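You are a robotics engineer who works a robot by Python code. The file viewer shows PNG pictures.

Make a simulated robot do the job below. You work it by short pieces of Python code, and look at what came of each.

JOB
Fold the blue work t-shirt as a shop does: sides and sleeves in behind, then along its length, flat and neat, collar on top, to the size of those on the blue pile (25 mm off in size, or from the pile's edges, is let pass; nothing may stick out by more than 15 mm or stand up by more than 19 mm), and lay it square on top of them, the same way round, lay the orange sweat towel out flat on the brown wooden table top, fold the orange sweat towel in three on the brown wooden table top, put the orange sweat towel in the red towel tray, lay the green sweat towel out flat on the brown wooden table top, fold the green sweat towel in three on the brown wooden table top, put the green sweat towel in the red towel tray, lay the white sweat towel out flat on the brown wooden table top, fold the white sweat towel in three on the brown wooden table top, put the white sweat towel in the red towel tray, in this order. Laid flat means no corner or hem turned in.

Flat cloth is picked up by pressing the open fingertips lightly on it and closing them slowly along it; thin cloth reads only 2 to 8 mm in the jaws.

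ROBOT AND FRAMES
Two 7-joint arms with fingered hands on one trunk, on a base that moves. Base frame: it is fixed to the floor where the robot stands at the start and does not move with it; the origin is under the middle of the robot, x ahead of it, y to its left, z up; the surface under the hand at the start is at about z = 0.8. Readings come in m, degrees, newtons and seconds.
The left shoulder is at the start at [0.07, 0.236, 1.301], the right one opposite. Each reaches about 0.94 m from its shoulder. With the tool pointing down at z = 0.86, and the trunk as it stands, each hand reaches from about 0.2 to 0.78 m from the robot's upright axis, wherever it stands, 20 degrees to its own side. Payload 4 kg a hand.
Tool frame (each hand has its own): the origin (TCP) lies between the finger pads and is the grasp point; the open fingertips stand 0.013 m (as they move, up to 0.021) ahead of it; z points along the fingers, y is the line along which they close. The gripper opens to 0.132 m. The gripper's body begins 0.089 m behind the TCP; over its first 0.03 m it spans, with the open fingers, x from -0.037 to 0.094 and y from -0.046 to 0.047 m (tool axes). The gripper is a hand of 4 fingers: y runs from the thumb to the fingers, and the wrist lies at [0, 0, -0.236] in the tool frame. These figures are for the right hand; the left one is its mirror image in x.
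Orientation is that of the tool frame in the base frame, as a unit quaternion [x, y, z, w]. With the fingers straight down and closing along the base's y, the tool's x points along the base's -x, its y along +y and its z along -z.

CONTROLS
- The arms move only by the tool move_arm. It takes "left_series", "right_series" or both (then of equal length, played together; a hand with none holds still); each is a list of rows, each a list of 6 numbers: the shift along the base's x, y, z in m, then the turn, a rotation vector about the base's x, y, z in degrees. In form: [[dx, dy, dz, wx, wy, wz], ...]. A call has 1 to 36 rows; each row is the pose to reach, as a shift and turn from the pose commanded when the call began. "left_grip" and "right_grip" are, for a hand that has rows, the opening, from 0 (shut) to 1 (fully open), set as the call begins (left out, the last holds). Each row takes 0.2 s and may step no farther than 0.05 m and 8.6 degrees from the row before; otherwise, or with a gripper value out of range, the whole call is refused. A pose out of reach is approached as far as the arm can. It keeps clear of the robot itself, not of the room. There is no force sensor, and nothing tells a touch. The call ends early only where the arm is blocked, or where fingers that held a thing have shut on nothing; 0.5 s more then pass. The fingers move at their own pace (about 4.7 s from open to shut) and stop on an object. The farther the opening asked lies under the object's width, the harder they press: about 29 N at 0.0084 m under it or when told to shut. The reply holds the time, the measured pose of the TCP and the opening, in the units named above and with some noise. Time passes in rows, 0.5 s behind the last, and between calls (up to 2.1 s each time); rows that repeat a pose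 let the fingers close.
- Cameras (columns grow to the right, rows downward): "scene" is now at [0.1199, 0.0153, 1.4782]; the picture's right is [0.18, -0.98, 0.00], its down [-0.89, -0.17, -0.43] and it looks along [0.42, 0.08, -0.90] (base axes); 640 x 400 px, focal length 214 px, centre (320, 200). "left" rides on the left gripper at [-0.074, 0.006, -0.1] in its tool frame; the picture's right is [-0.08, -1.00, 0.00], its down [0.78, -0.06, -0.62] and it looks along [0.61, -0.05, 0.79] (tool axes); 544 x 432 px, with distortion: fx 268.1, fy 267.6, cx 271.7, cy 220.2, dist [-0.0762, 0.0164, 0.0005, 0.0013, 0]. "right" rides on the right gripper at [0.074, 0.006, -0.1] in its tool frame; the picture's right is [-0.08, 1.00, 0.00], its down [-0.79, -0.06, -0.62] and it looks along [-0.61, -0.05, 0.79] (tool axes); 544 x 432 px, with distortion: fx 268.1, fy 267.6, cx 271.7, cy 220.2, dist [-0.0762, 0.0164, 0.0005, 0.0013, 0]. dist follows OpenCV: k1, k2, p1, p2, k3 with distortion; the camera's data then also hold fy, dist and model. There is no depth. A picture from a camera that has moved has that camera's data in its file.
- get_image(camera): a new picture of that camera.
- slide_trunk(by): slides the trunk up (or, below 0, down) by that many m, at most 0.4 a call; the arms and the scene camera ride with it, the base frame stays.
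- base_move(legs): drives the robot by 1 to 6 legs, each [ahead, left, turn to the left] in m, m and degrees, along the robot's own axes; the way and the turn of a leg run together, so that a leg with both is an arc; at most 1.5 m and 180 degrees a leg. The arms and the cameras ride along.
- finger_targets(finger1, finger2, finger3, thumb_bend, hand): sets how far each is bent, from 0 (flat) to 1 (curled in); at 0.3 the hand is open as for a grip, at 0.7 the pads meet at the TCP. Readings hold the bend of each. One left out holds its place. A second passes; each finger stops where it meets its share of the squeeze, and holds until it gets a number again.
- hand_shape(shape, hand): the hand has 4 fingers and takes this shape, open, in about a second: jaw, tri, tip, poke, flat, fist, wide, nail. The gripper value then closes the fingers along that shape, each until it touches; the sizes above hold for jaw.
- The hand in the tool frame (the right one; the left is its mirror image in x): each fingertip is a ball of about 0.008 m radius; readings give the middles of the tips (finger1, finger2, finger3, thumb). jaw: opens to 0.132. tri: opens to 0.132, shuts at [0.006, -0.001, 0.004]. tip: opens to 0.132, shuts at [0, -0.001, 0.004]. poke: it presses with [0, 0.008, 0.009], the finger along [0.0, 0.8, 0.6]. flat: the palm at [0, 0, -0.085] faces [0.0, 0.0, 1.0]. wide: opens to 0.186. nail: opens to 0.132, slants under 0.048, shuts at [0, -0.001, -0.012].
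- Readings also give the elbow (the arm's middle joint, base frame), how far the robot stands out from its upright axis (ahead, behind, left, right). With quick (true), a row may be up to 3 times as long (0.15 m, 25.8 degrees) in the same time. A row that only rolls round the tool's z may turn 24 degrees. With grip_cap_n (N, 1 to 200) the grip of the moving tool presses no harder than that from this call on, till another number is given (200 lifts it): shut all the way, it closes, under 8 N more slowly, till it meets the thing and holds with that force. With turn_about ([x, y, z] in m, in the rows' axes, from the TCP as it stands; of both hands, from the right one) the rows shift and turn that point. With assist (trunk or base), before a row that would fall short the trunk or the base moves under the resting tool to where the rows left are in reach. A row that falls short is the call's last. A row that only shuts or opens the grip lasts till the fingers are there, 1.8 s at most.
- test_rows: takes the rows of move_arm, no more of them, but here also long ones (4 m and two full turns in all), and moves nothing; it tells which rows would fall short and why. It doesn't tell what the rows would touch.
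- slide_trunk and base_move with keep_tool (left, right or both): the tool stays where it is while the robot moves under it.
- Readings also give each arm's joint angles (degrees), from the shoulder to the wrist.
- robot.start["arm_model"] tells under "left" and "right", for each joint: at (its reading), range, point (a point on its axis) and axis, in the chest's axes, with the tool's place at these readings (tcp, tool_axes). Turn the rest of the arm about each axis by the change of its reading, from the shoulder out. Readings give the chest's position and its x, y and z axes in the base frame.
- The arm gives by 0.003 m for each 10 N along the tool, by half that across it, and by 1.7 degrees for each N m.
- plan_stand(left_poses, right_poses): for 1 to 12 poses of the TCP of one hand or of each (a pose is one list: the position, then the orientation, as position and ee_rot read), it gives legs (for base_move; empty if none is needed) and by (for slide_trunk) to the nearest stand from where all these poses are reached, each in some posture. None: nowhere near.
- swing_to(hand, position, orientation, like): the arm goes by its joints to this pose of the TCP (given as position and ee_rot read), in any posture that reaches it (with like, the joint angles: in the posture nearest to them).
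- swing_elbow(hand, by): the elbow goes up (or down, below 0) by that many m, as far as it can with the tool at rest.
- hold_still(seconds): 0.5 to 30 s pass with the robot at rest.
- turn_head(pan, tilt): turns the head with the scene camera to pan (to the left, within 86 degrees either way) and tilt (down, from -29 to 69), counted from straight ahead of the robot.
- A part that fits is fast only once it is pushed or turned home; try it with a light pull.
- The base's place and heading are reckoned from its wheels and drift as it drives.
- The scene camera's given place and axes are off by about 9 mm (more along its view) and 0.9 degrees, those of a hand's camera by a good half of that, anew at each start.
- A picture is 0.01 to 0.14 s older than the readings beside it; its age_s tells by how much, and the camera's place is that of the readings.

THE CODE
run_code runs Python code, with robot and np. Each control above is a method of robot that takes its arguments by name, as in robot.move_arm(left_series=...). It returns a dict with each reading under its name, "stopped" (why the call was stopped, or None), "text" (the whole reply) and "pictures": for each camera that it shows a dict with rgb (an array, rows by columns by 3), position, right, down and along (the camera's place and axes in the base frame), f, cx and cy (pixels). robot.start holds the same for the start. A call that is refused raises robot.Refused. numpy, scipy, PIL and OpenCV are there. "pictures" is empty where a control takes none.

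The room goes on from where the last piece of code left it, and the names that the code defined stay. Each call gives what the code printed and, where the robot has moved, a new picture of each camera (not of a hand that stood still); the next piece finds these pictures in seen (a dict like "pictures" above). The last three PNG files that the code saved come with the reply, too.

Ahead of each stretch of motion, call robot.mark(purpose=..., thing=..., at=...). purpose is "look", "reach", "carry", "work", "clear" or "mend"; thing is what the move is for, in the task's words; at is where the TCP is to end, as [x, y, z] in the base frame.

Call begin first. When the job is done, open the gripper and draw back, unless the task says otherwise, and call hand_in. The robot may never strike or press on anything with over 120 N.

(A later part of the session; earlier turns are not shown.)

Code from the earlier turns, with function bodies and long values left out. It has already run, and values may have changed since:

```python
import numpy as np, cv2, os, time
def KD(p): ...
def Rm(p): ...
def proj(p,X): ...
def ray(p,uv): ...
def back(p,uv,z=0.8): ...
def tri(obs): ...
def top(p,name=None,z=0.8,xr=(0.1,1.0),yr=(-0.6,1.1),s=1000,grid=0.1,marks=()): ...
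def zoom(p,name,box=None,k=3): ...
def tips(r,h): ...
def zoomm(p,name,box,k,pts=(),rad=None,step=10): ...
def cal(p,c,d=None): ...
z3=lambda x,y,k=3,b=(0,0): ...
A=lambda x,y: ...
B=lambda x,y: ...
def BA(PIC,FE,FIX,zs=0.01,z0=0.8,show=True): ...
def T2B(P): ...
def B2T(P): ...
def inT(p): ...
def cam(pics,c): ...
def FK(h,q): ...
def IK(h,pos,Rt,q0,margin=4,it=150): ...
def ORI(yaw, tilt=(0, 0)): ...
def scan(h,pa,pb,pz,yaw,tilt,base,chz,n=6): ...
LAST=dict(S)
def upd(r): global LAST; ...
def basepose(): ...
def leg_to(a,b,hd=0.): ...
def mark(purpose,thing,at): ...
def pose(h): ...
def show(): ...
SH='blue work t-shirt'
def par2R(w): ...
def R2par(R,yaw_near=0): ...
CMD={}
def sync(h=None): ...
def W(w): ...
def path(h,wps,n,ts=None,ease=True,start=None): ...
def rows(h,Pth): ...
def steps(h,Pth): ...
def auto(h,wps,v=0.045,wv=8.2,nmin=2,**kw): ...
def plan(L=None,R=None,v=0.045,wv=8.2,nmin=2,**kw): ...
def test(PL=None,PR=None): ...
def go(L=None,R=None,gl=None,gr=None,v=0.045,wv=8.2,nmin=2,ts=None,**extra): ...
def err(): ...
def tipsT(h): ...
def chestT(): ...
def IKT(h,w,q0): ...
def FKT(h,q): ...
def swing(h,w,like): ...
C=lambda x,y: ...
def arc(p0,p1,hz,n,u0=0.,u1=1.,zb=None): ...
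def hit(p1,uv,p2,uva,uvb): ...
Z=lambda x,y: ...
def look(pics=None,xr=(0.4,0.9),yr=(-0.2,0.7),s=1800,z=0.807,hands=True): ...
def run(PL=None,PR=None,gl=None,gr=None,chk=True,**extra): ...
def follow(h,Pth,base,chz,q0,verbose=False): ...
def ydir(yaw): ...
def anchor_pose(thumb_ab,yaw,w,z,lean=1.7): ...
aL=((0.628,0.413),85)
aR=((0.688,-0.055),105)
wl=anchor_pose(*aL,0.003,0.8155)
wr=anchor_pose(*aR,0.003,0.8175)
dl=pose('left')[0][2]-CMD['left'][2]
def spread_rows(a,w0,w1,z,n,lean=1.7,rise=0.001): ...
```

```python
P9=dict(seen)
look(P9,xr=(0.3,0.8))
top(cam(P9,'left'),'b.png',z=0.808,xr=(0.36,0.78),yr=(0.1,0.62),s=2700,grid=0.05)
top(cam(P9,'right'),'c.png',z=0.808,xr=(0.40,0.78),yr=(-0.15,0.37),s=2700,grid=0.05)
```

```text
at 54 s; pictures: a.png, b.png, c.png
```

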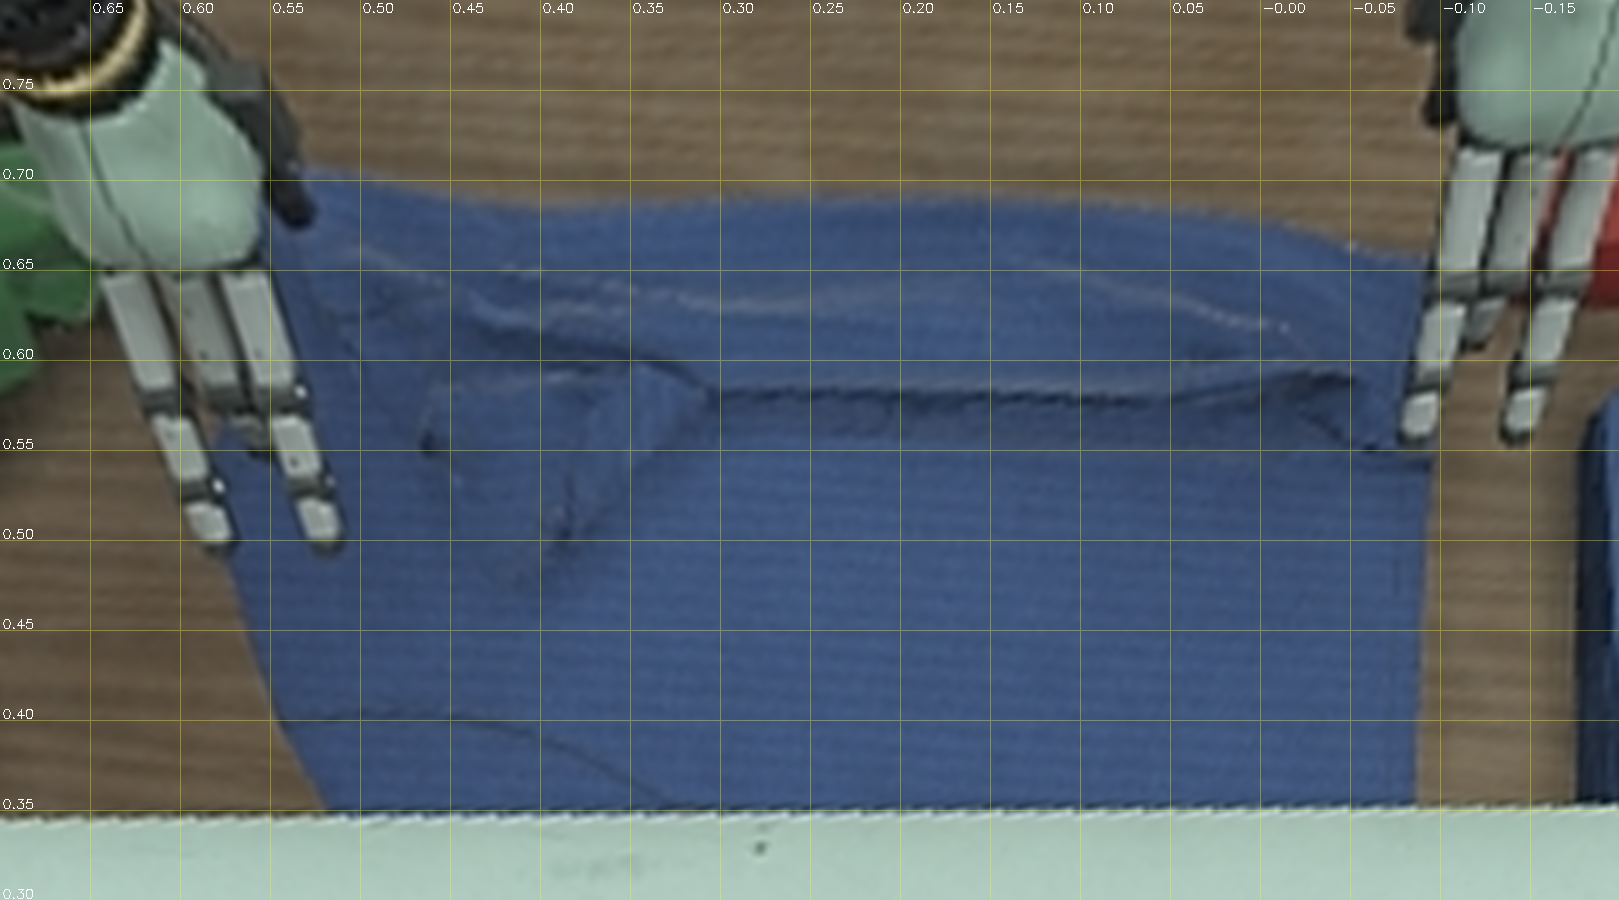

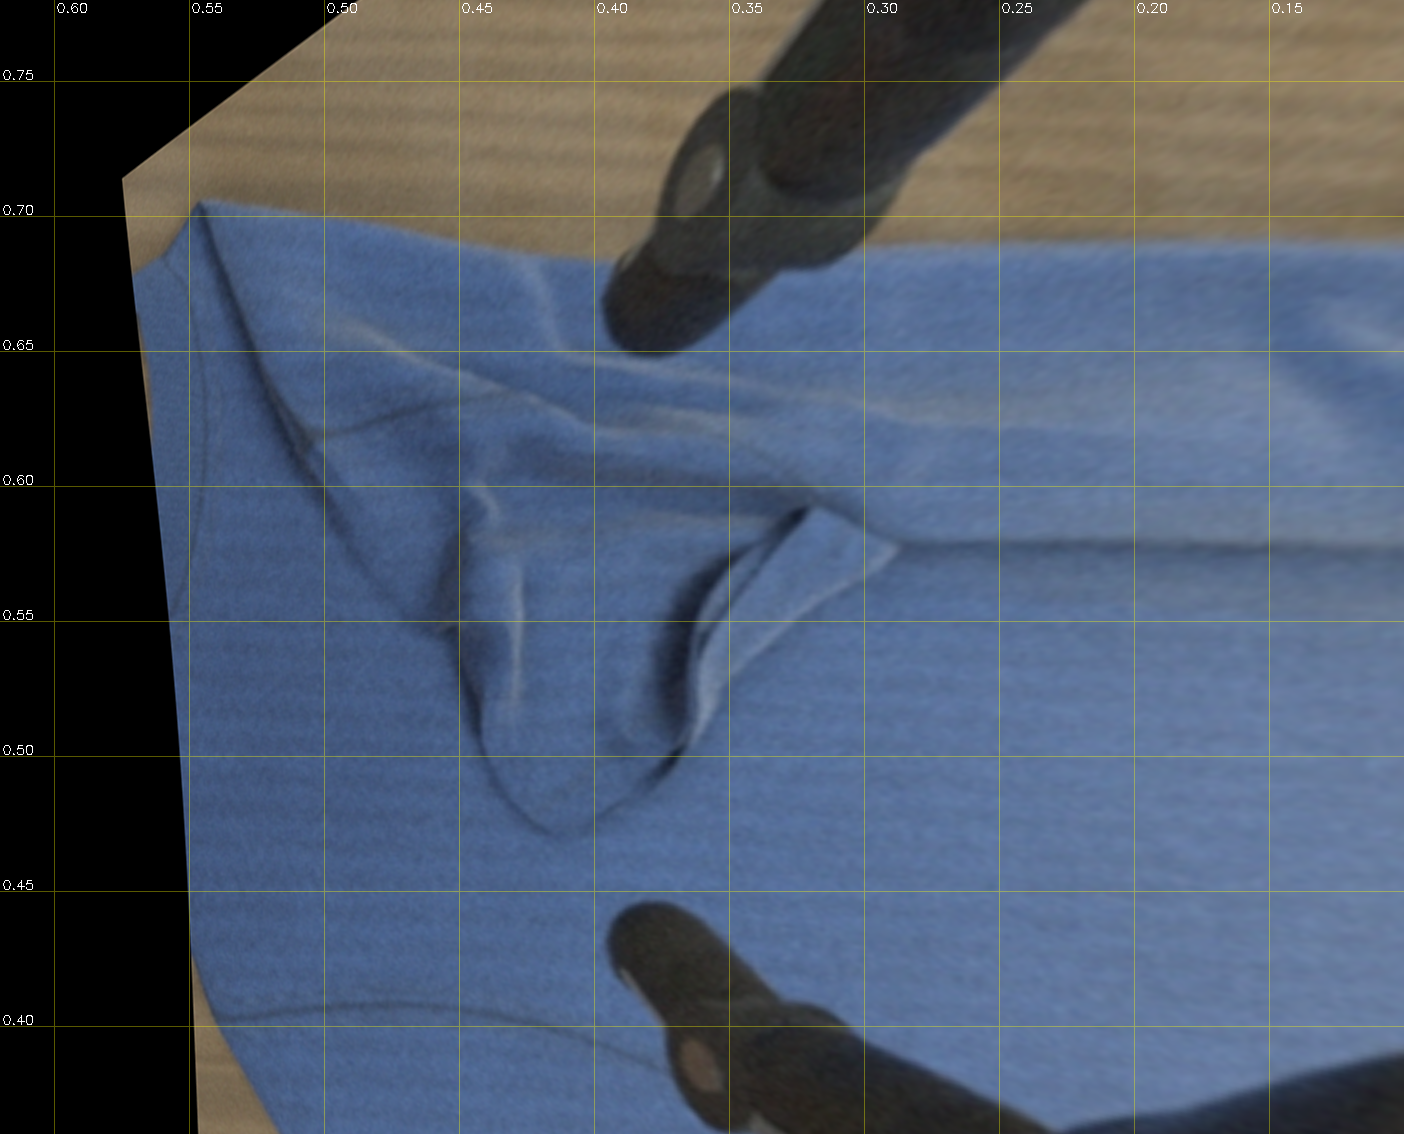

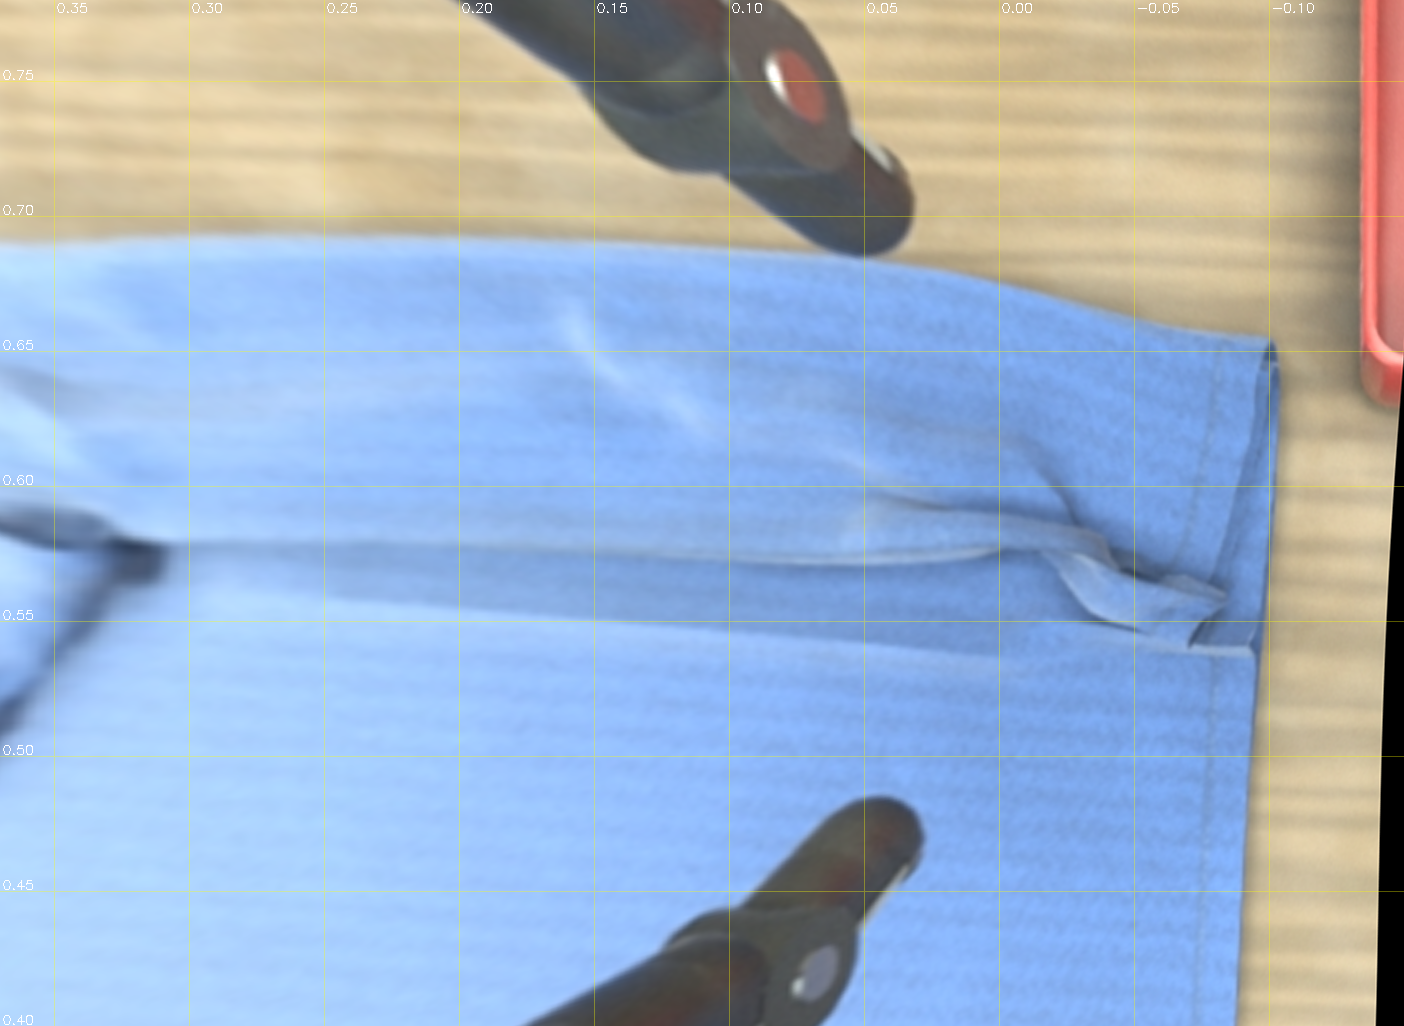

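```python
PL,PR=plan([[0.36,0.44,0.93,90,0,0],[0.26,0.42,0.87,90,0,0],[0.25,0.42,0.815,90,0,0],[0.19,0.42,0.83,90,-5,0]],[[0.42,-0.05,0.93,90,0,0],[0.35,-0.05,0.87,90,0,0],[0.35,-0.05,0.815,90,0,0],[0.29,-0.05,0.83,90,-5,0]])
test(PL,PR);
top(cam(P9,'left'),'b.png',z=0.803,xr=(0.15,0.6),yr=(0.0,0.62),s=2000,grid=0.05)
top(cam(P9,'right'),'c.png',z=0.803,xr=(0.2,0.6),yr=(-0.15,0.47),s=2000,grid=0.05)
```

```text
13 rows: every row is in reach
left fingertips at the last pose, as now bent (base frame): [[-0.013, 0.451, 0.851], [0.039, 0.44, 0.829], [-0.001, 0.407, 0.849], [0.143, 0.463, 0.822]]
right fingertips at the last pose, as now bent (base frame): [[0.202, -0.03, 0.85], [0.243, 0.003, 0.829], [0.19, 0.015, 0.851], [0.346, 0.027, 0.823]]
at 54 s; pictures: scene, b.png, c.png
```

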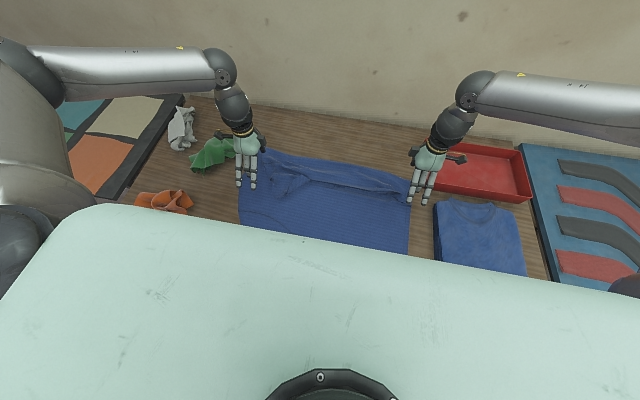

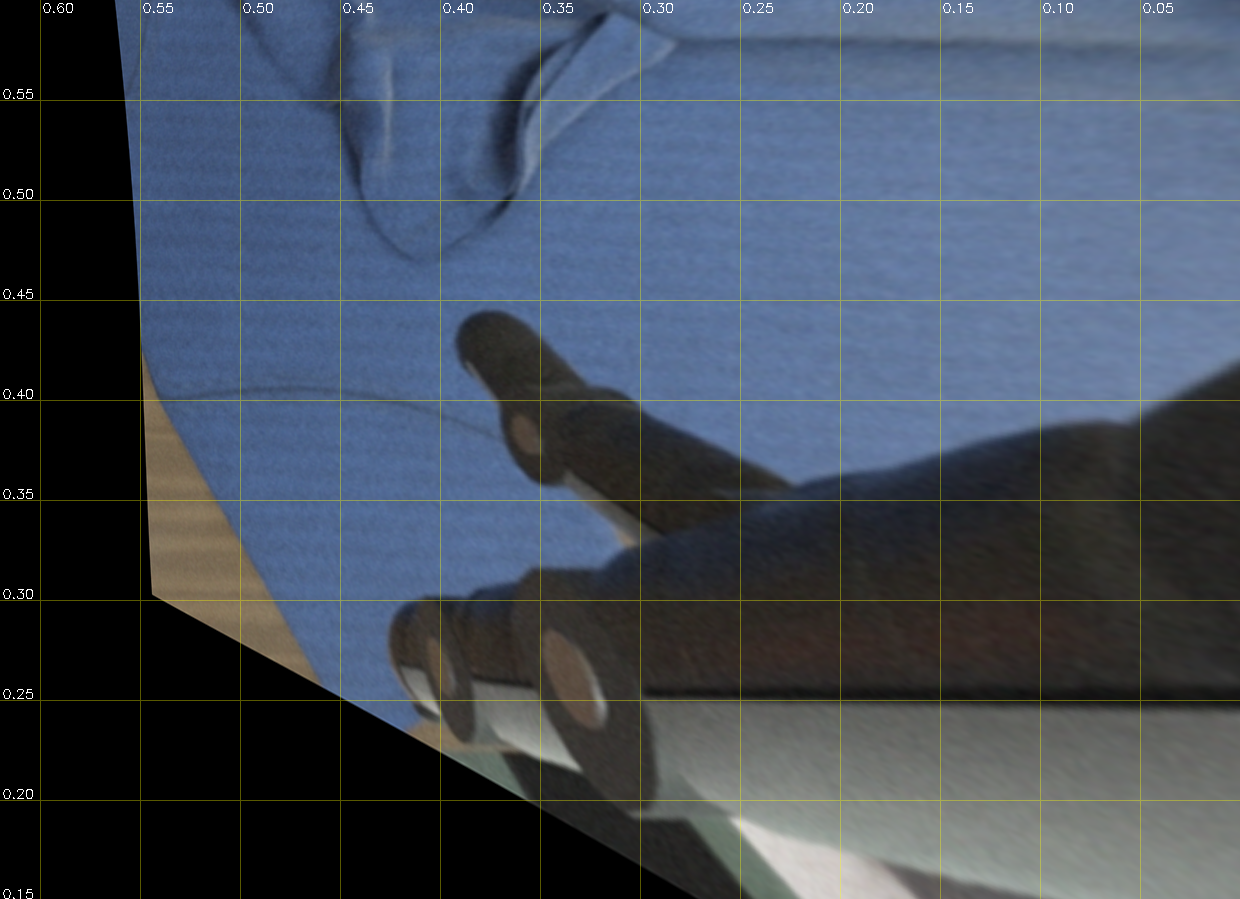

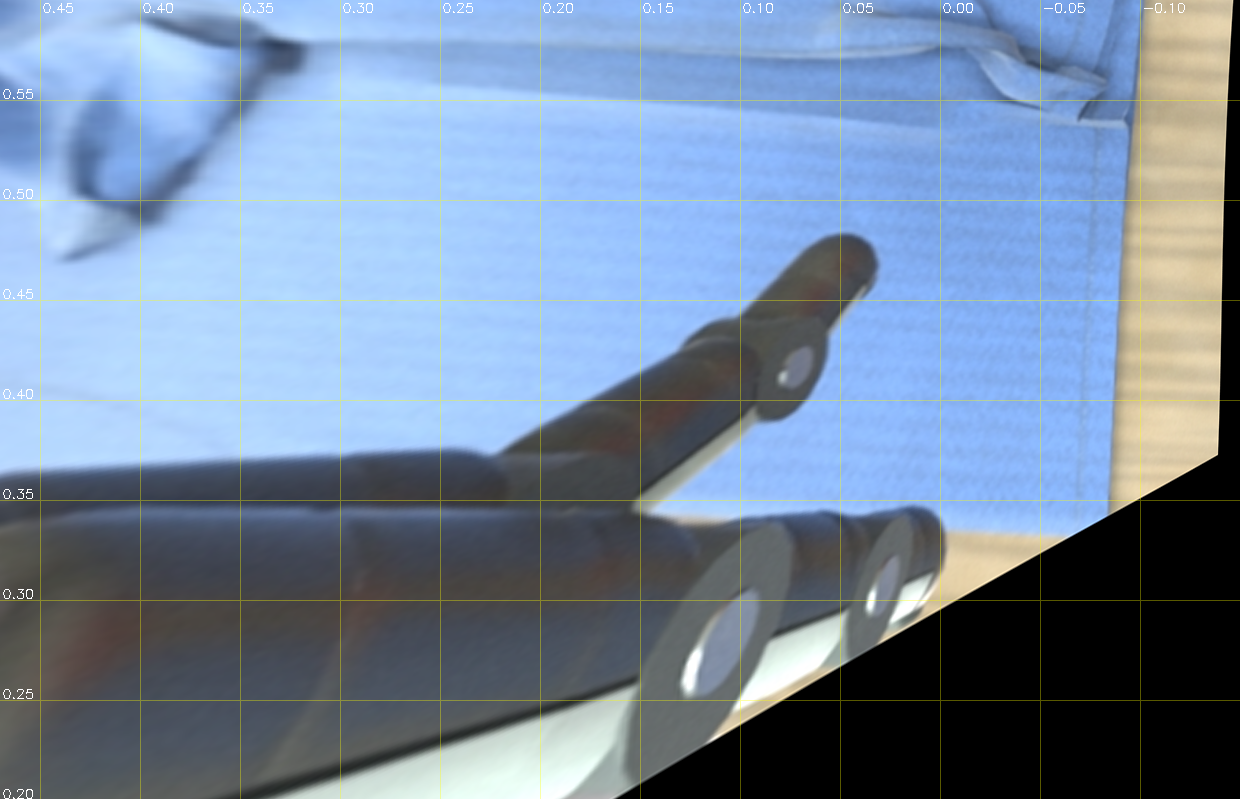

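```python
mark('reach',SH,[0.255,0.42,0.815])
go([[0.36,0.445,0.93,90,0,0],[0.262,0.425,0.865,90,0,0]],[[0.43,-0.05,0.93,90,0,0],[0.355,-0.05,0.865,90,0,0]],gl=0.028,gr=0.028,nmin=11)
err()
```

```text
left meas-cmd mm [-1.7 -0.   0.1] deg [-0.1 -0.1 -0.1] w 0.0273 bend [0.01, 0.62, 0.03, 0.61]
right meas-cmd mm [-1.3 -0.9  0.8] deg [ 0.2  0.1 -0.2] w 0.0283 bend [0.01, 0.62, 0.02, 0.62]
at 57 s; pictures: scene, right, left
```

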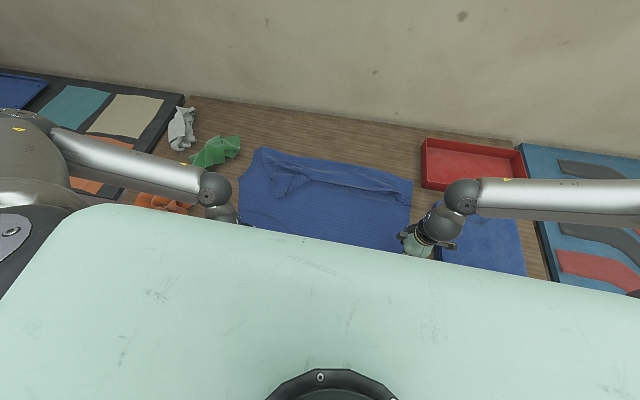

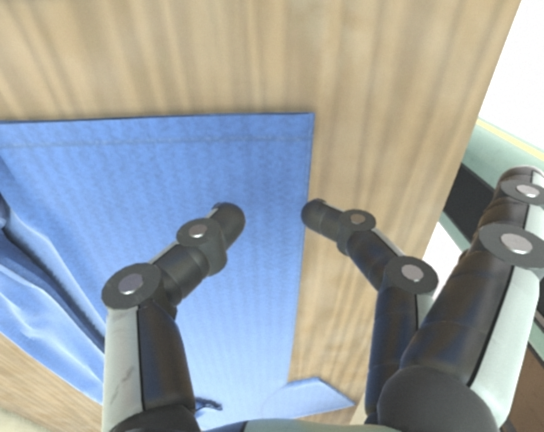

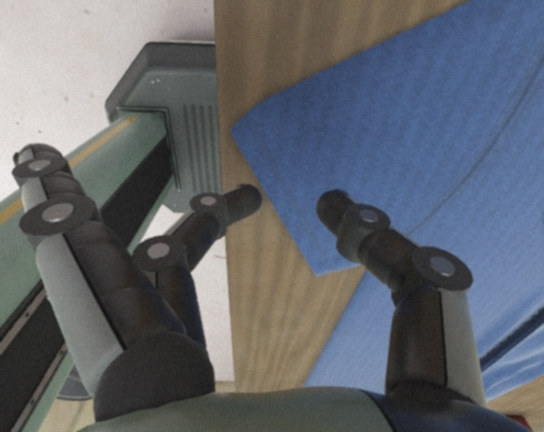

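```python
P10=dict(seen)
def hv(pics,h,name,z=0.803,r=0.13,s=3500,grid=0.02,c=None,marks=None):
    c=CMD[h][:2] if c is None else c
    top(cam(pics,h),name,z=z,xr=(c[0]-r,c[0]+r),yr=(c[1]-r*1.3,c[1]+r*1.3),s=s,grid=grid,marks=tipsT(h)[[1,3]] if marks is None else marks)
hv(P10,'left','b.png'); hv(P10,'right','c.png')
```

```text
at 57 s; pictures: b.png, c.png
```

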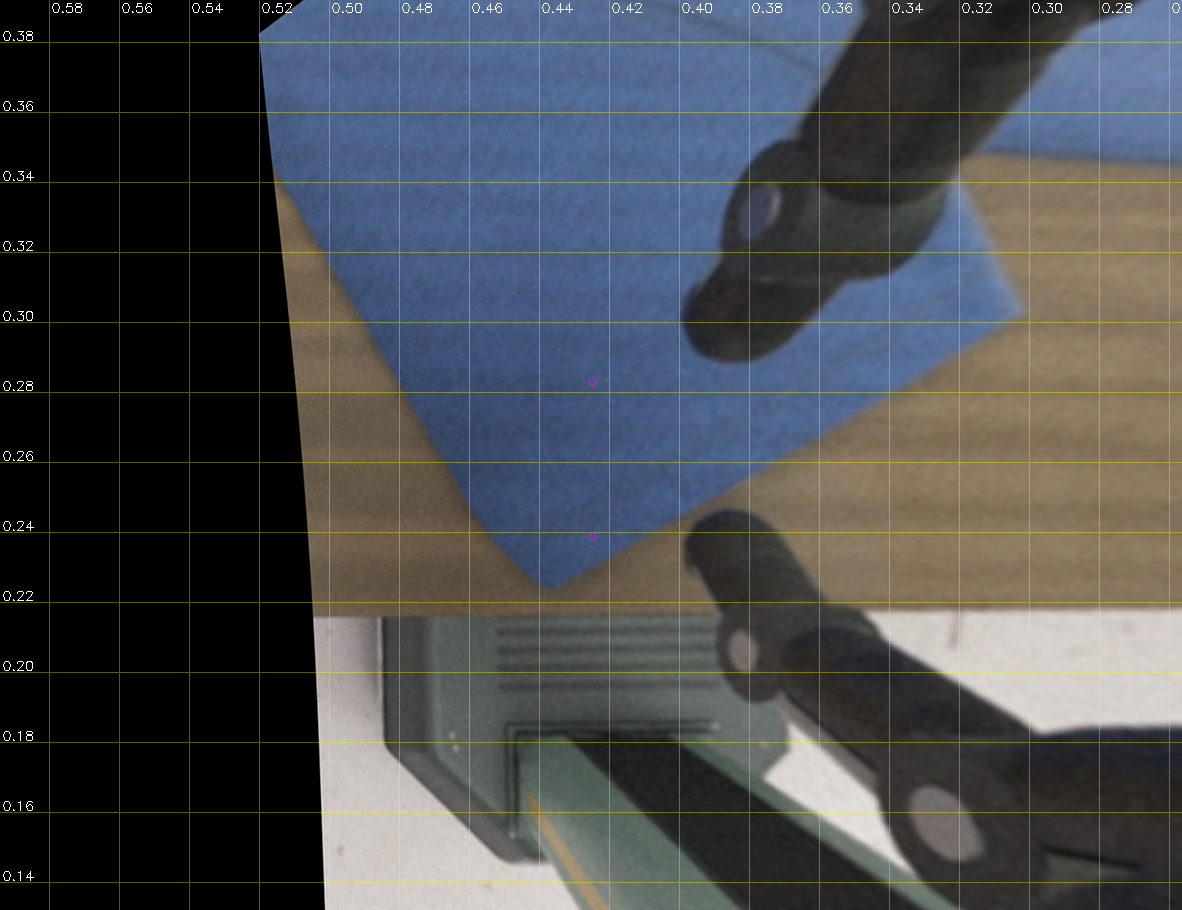

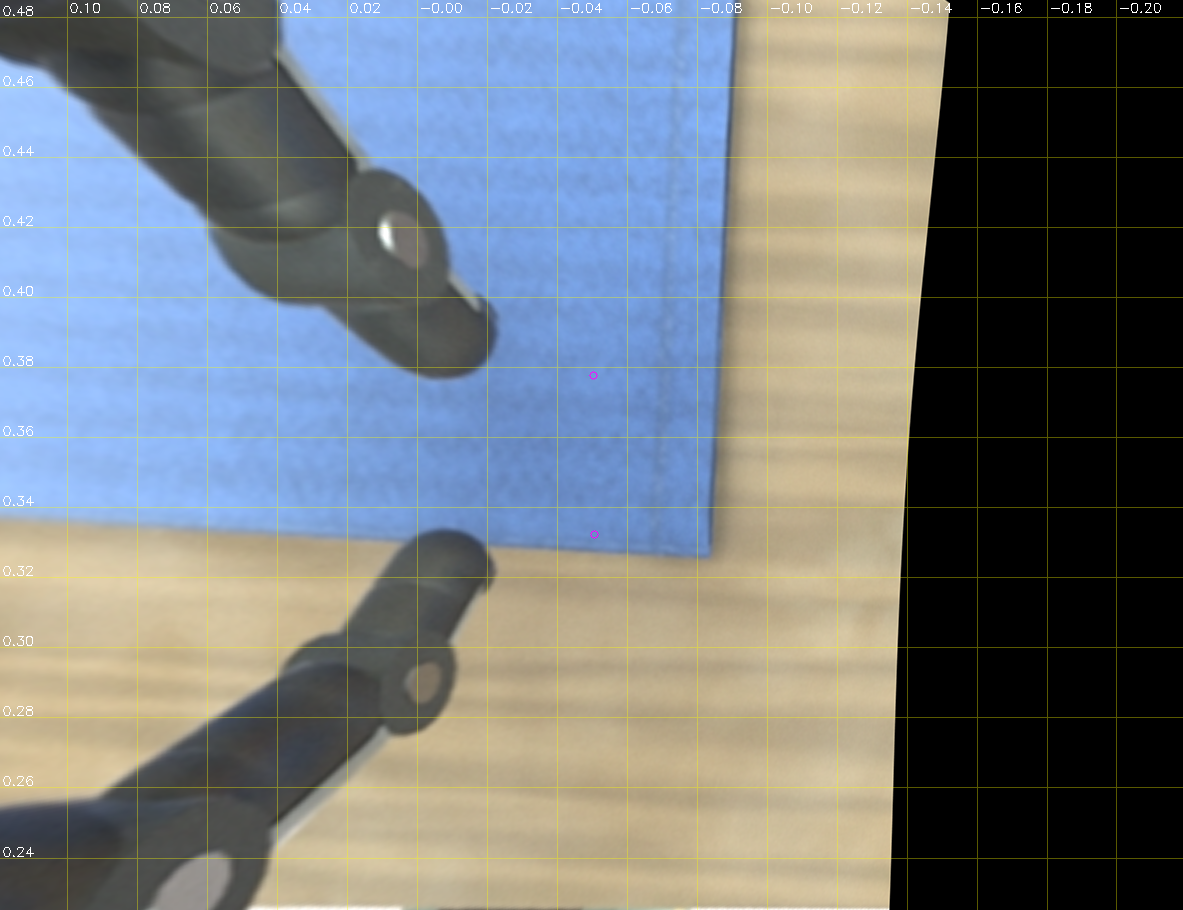

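```python
def touch(L=None,R=None,press=0.0028,nmin=5,gl=None,gr=None):
    go(L,R,gl=gl,gr=gr,nmin=nmin)
    for it in range(3):
        adj={}
        for h,w in(('left',L),('right',R)):
            if w is None: continue
            d=pose(h)[0][2]-CMD[h][2]; print(h,'z cmd %.4f give %.1f mm'%(CMD[h][2],d*1000))
            if d<0.0013: adj[h]=CMD[h]-[0,0,press+0.0005-max(d,0),0,0,0]
        if not adj: break
        run(*[np.array([adj[h]]) if h in adj else None for h in('left','right')])
def close(hs=('left','right'),n=7,press=0.0028,shift={},**kw):
    P={}
    for h in hs:
        w=CMD[h].copy(); w[2]=pose(h)[0][2]-press
        P[h]=np.array([w]*n)
        if h in shift:
            m=max(1,int(round(LAST[h+'_gripper_width']/0.0281/0.2)))
            P[h][:,:2]+=np.minimum(np.arange(1,n+1)/m,1)[:,None]*np.array(shift[h])
    run(P.get('left'),P.get('right'),gl=0,gr=0,**kw); err()
touch([[0.251,0.421,0.85,90,0,0],[0.251,0.421,0.810,90,0,0]],[[0.344,-0.057,0.85,90,0,0],[0.344,-0.057,0.8145,90,0,0]])
mark('work',SH,[0.62,0.42,0.83])
close(); print(LAST['left_fingertips'],LAST['right_fingertips'])
```

```text
left z cmd 0.8100 give 2.9 mm
right z cmd 0.8145 give 1.8 mm
left meas-cmd mm [ 0.3 -0.1  2.1] deg [-0.1 -0.5 -0.2] w 0.0077 bend [0.05, 0.74, 0.06, 0.63]
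right meas-cmd mm [ 0.2 -0.8  3.2] deg [ 0.2 -0.3 -0.2] w 0.0 bend [0.01, 0.71, 0.02, 0.68]
[[-0.0233, 0.0988, -0.0085], [-0.0002, -0.0006, 0.0021], [0.0234, 0.0986, -0.009], [0.0001, -0.0175, 0.0022]] [[0.0235, 0.1022, -0.0123], [0.0, 0.0049, 0.006], [-0.0234, 0.102, -0.0119], [-0.0003, -0.0134, 0.0034]]
at 61 s; pictures: scene, right, left
```

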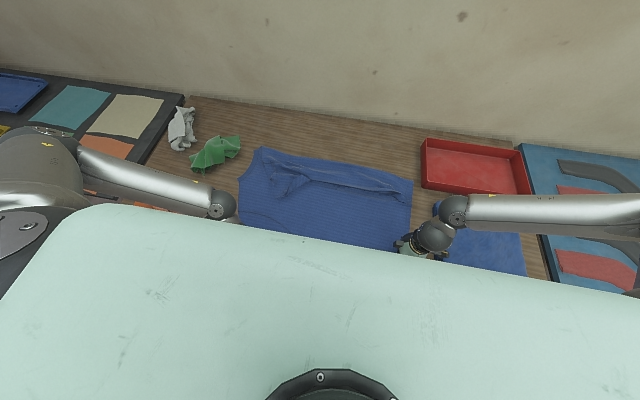

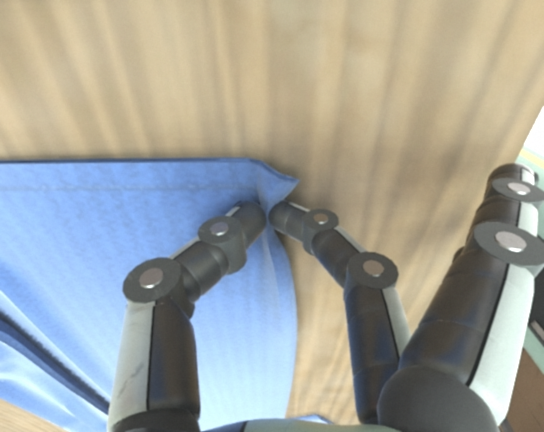

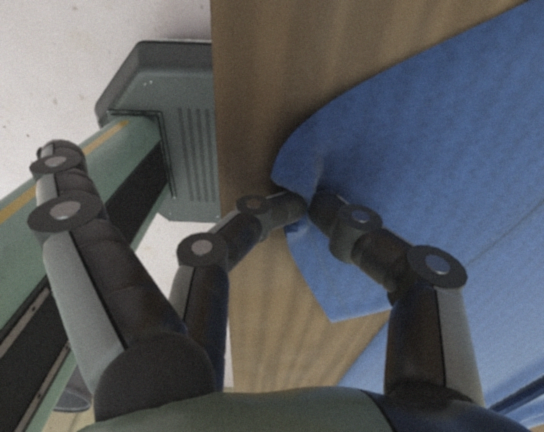

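```python
P11=dict(seen)
zoom(P11['left'],'b.png',(200,110,400,300),6); zoom(P11['right'],'c.png',(180,120,380,300),6)
look(P11,xr=(0.3,0.8))
```

```text
at 61 s; pictures: b.png, c.png, a.png
```

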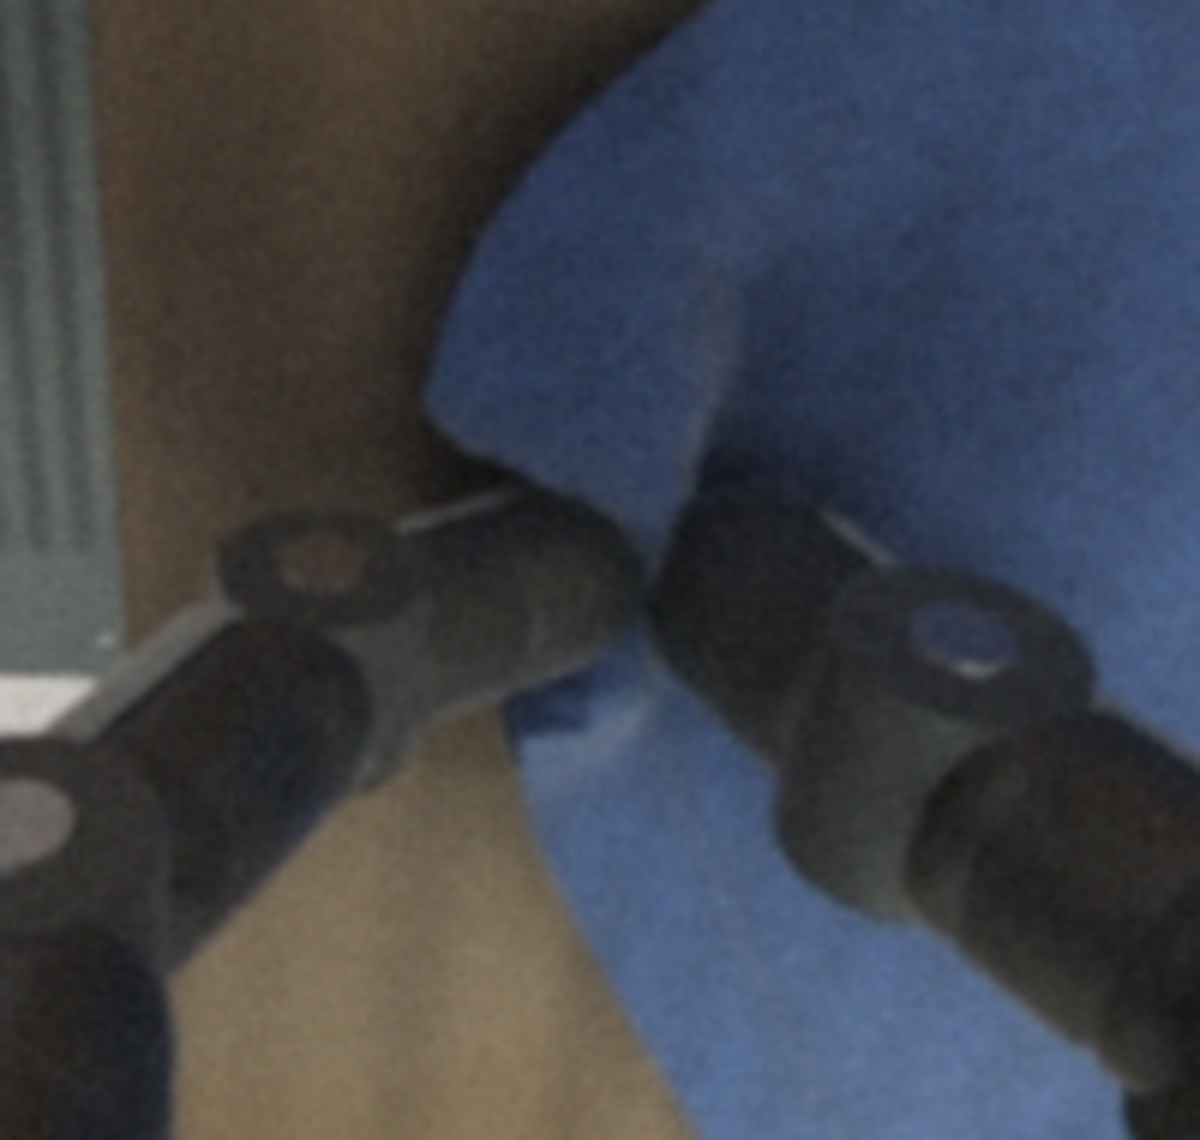

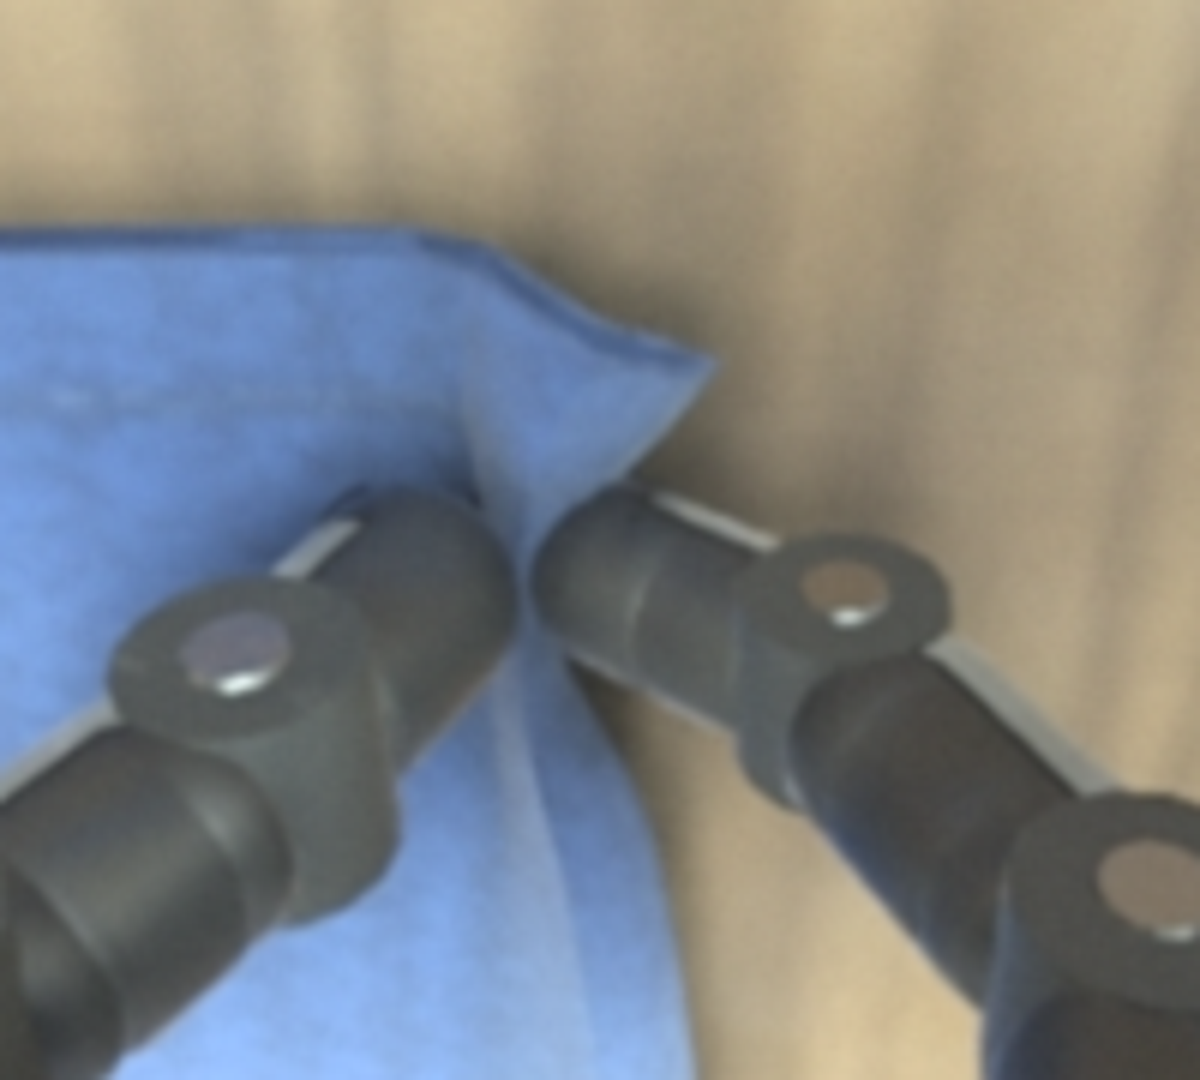

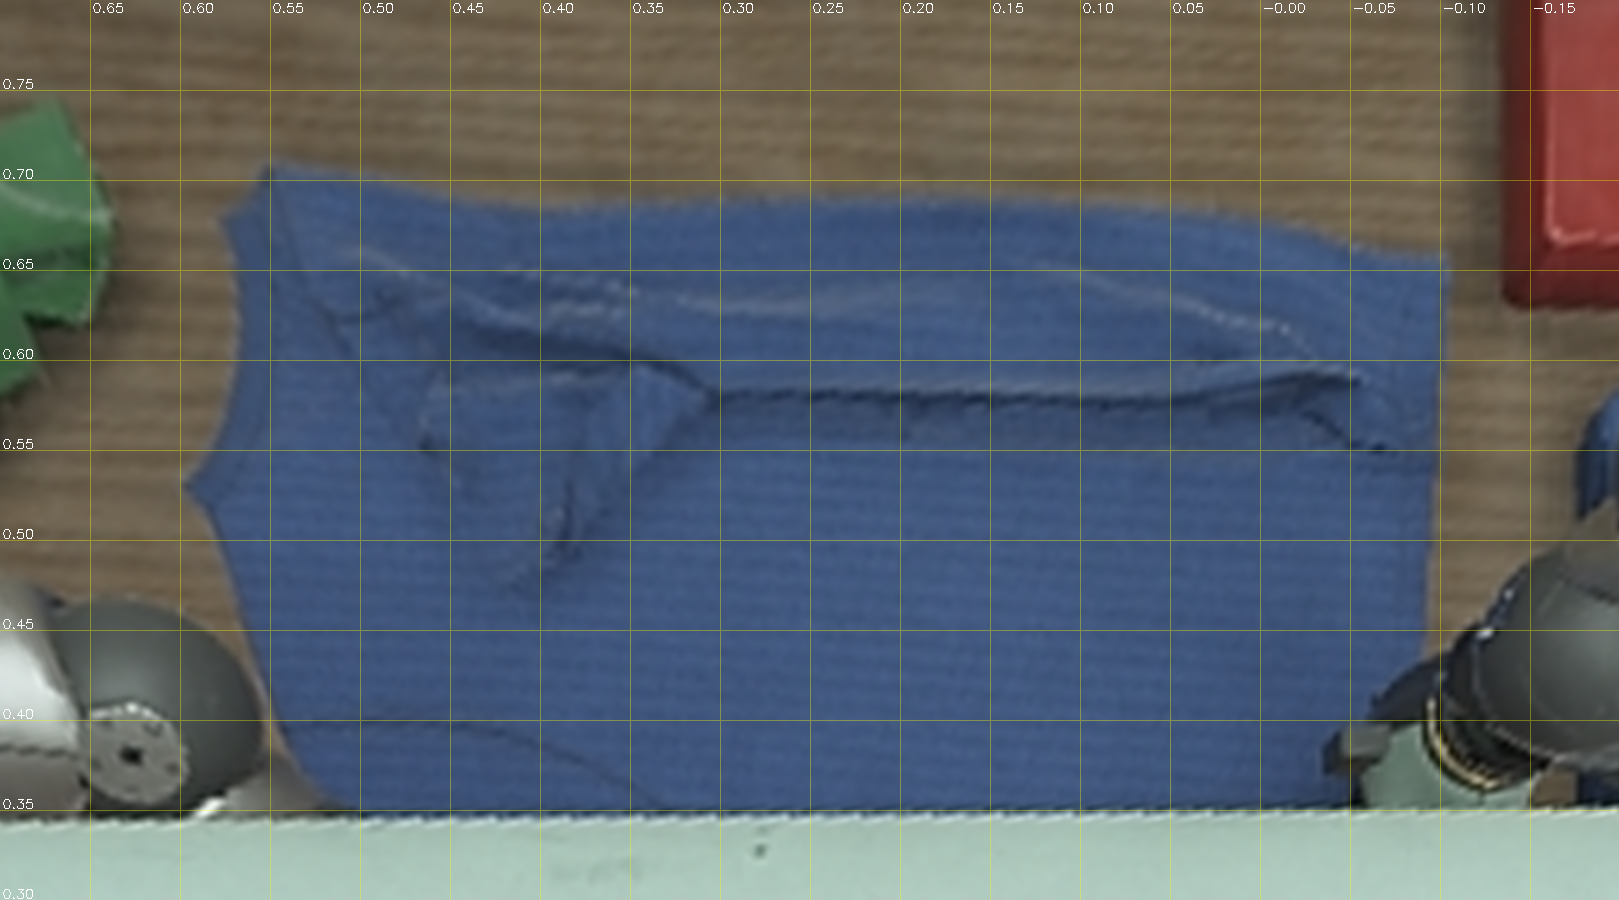

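```python
go([[0.25,0.421,0.822,90,0,0],[0.198,0.423,0.826,90,0,0]],[[0.343,-0.057,0.826,90,0,0],[0.296,-0.059,0.83,90,0,0]],nmin=7,ts=[0.25,1]); err()
```

```text
left meas-cmd mm [-1.3 -0.5 -0.9] deg [ 0.2 -0.  -0.2] w 0.0077 bend [0.26, 0.74, 0.26, 0.63]
right meas-cmd mm [-0.8 -0.6  0.2] deg [ 0.1  0.1 -0.2] w 0.0 bend [0.17, 0.71, 0.27, 0.68]
at 63 s; pictures: scene, right, left
```

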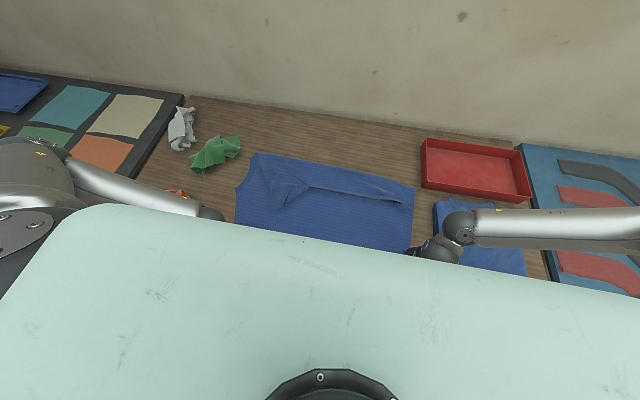

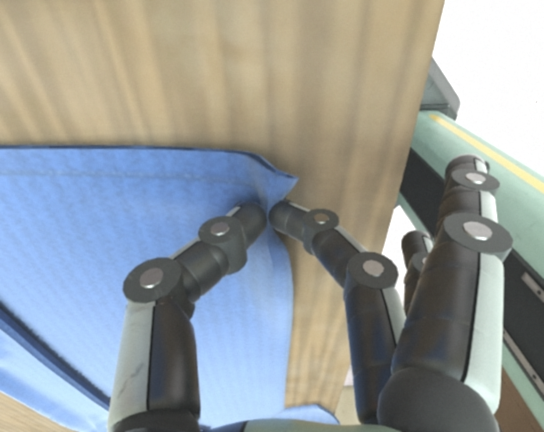

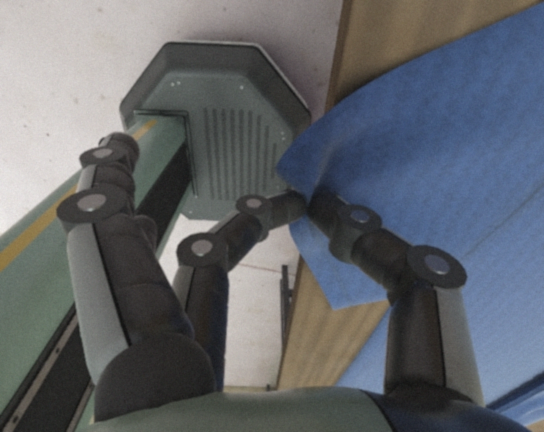

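```python
P12=dict(seen); look(P12,xr=(0.3,0.8)); zoom(P12['left'],'b.png',None,2); zoom(P12['right'],'c.png',None,2)
```

```text
at 63 s; pictures: a.png, b.png, c.png
```

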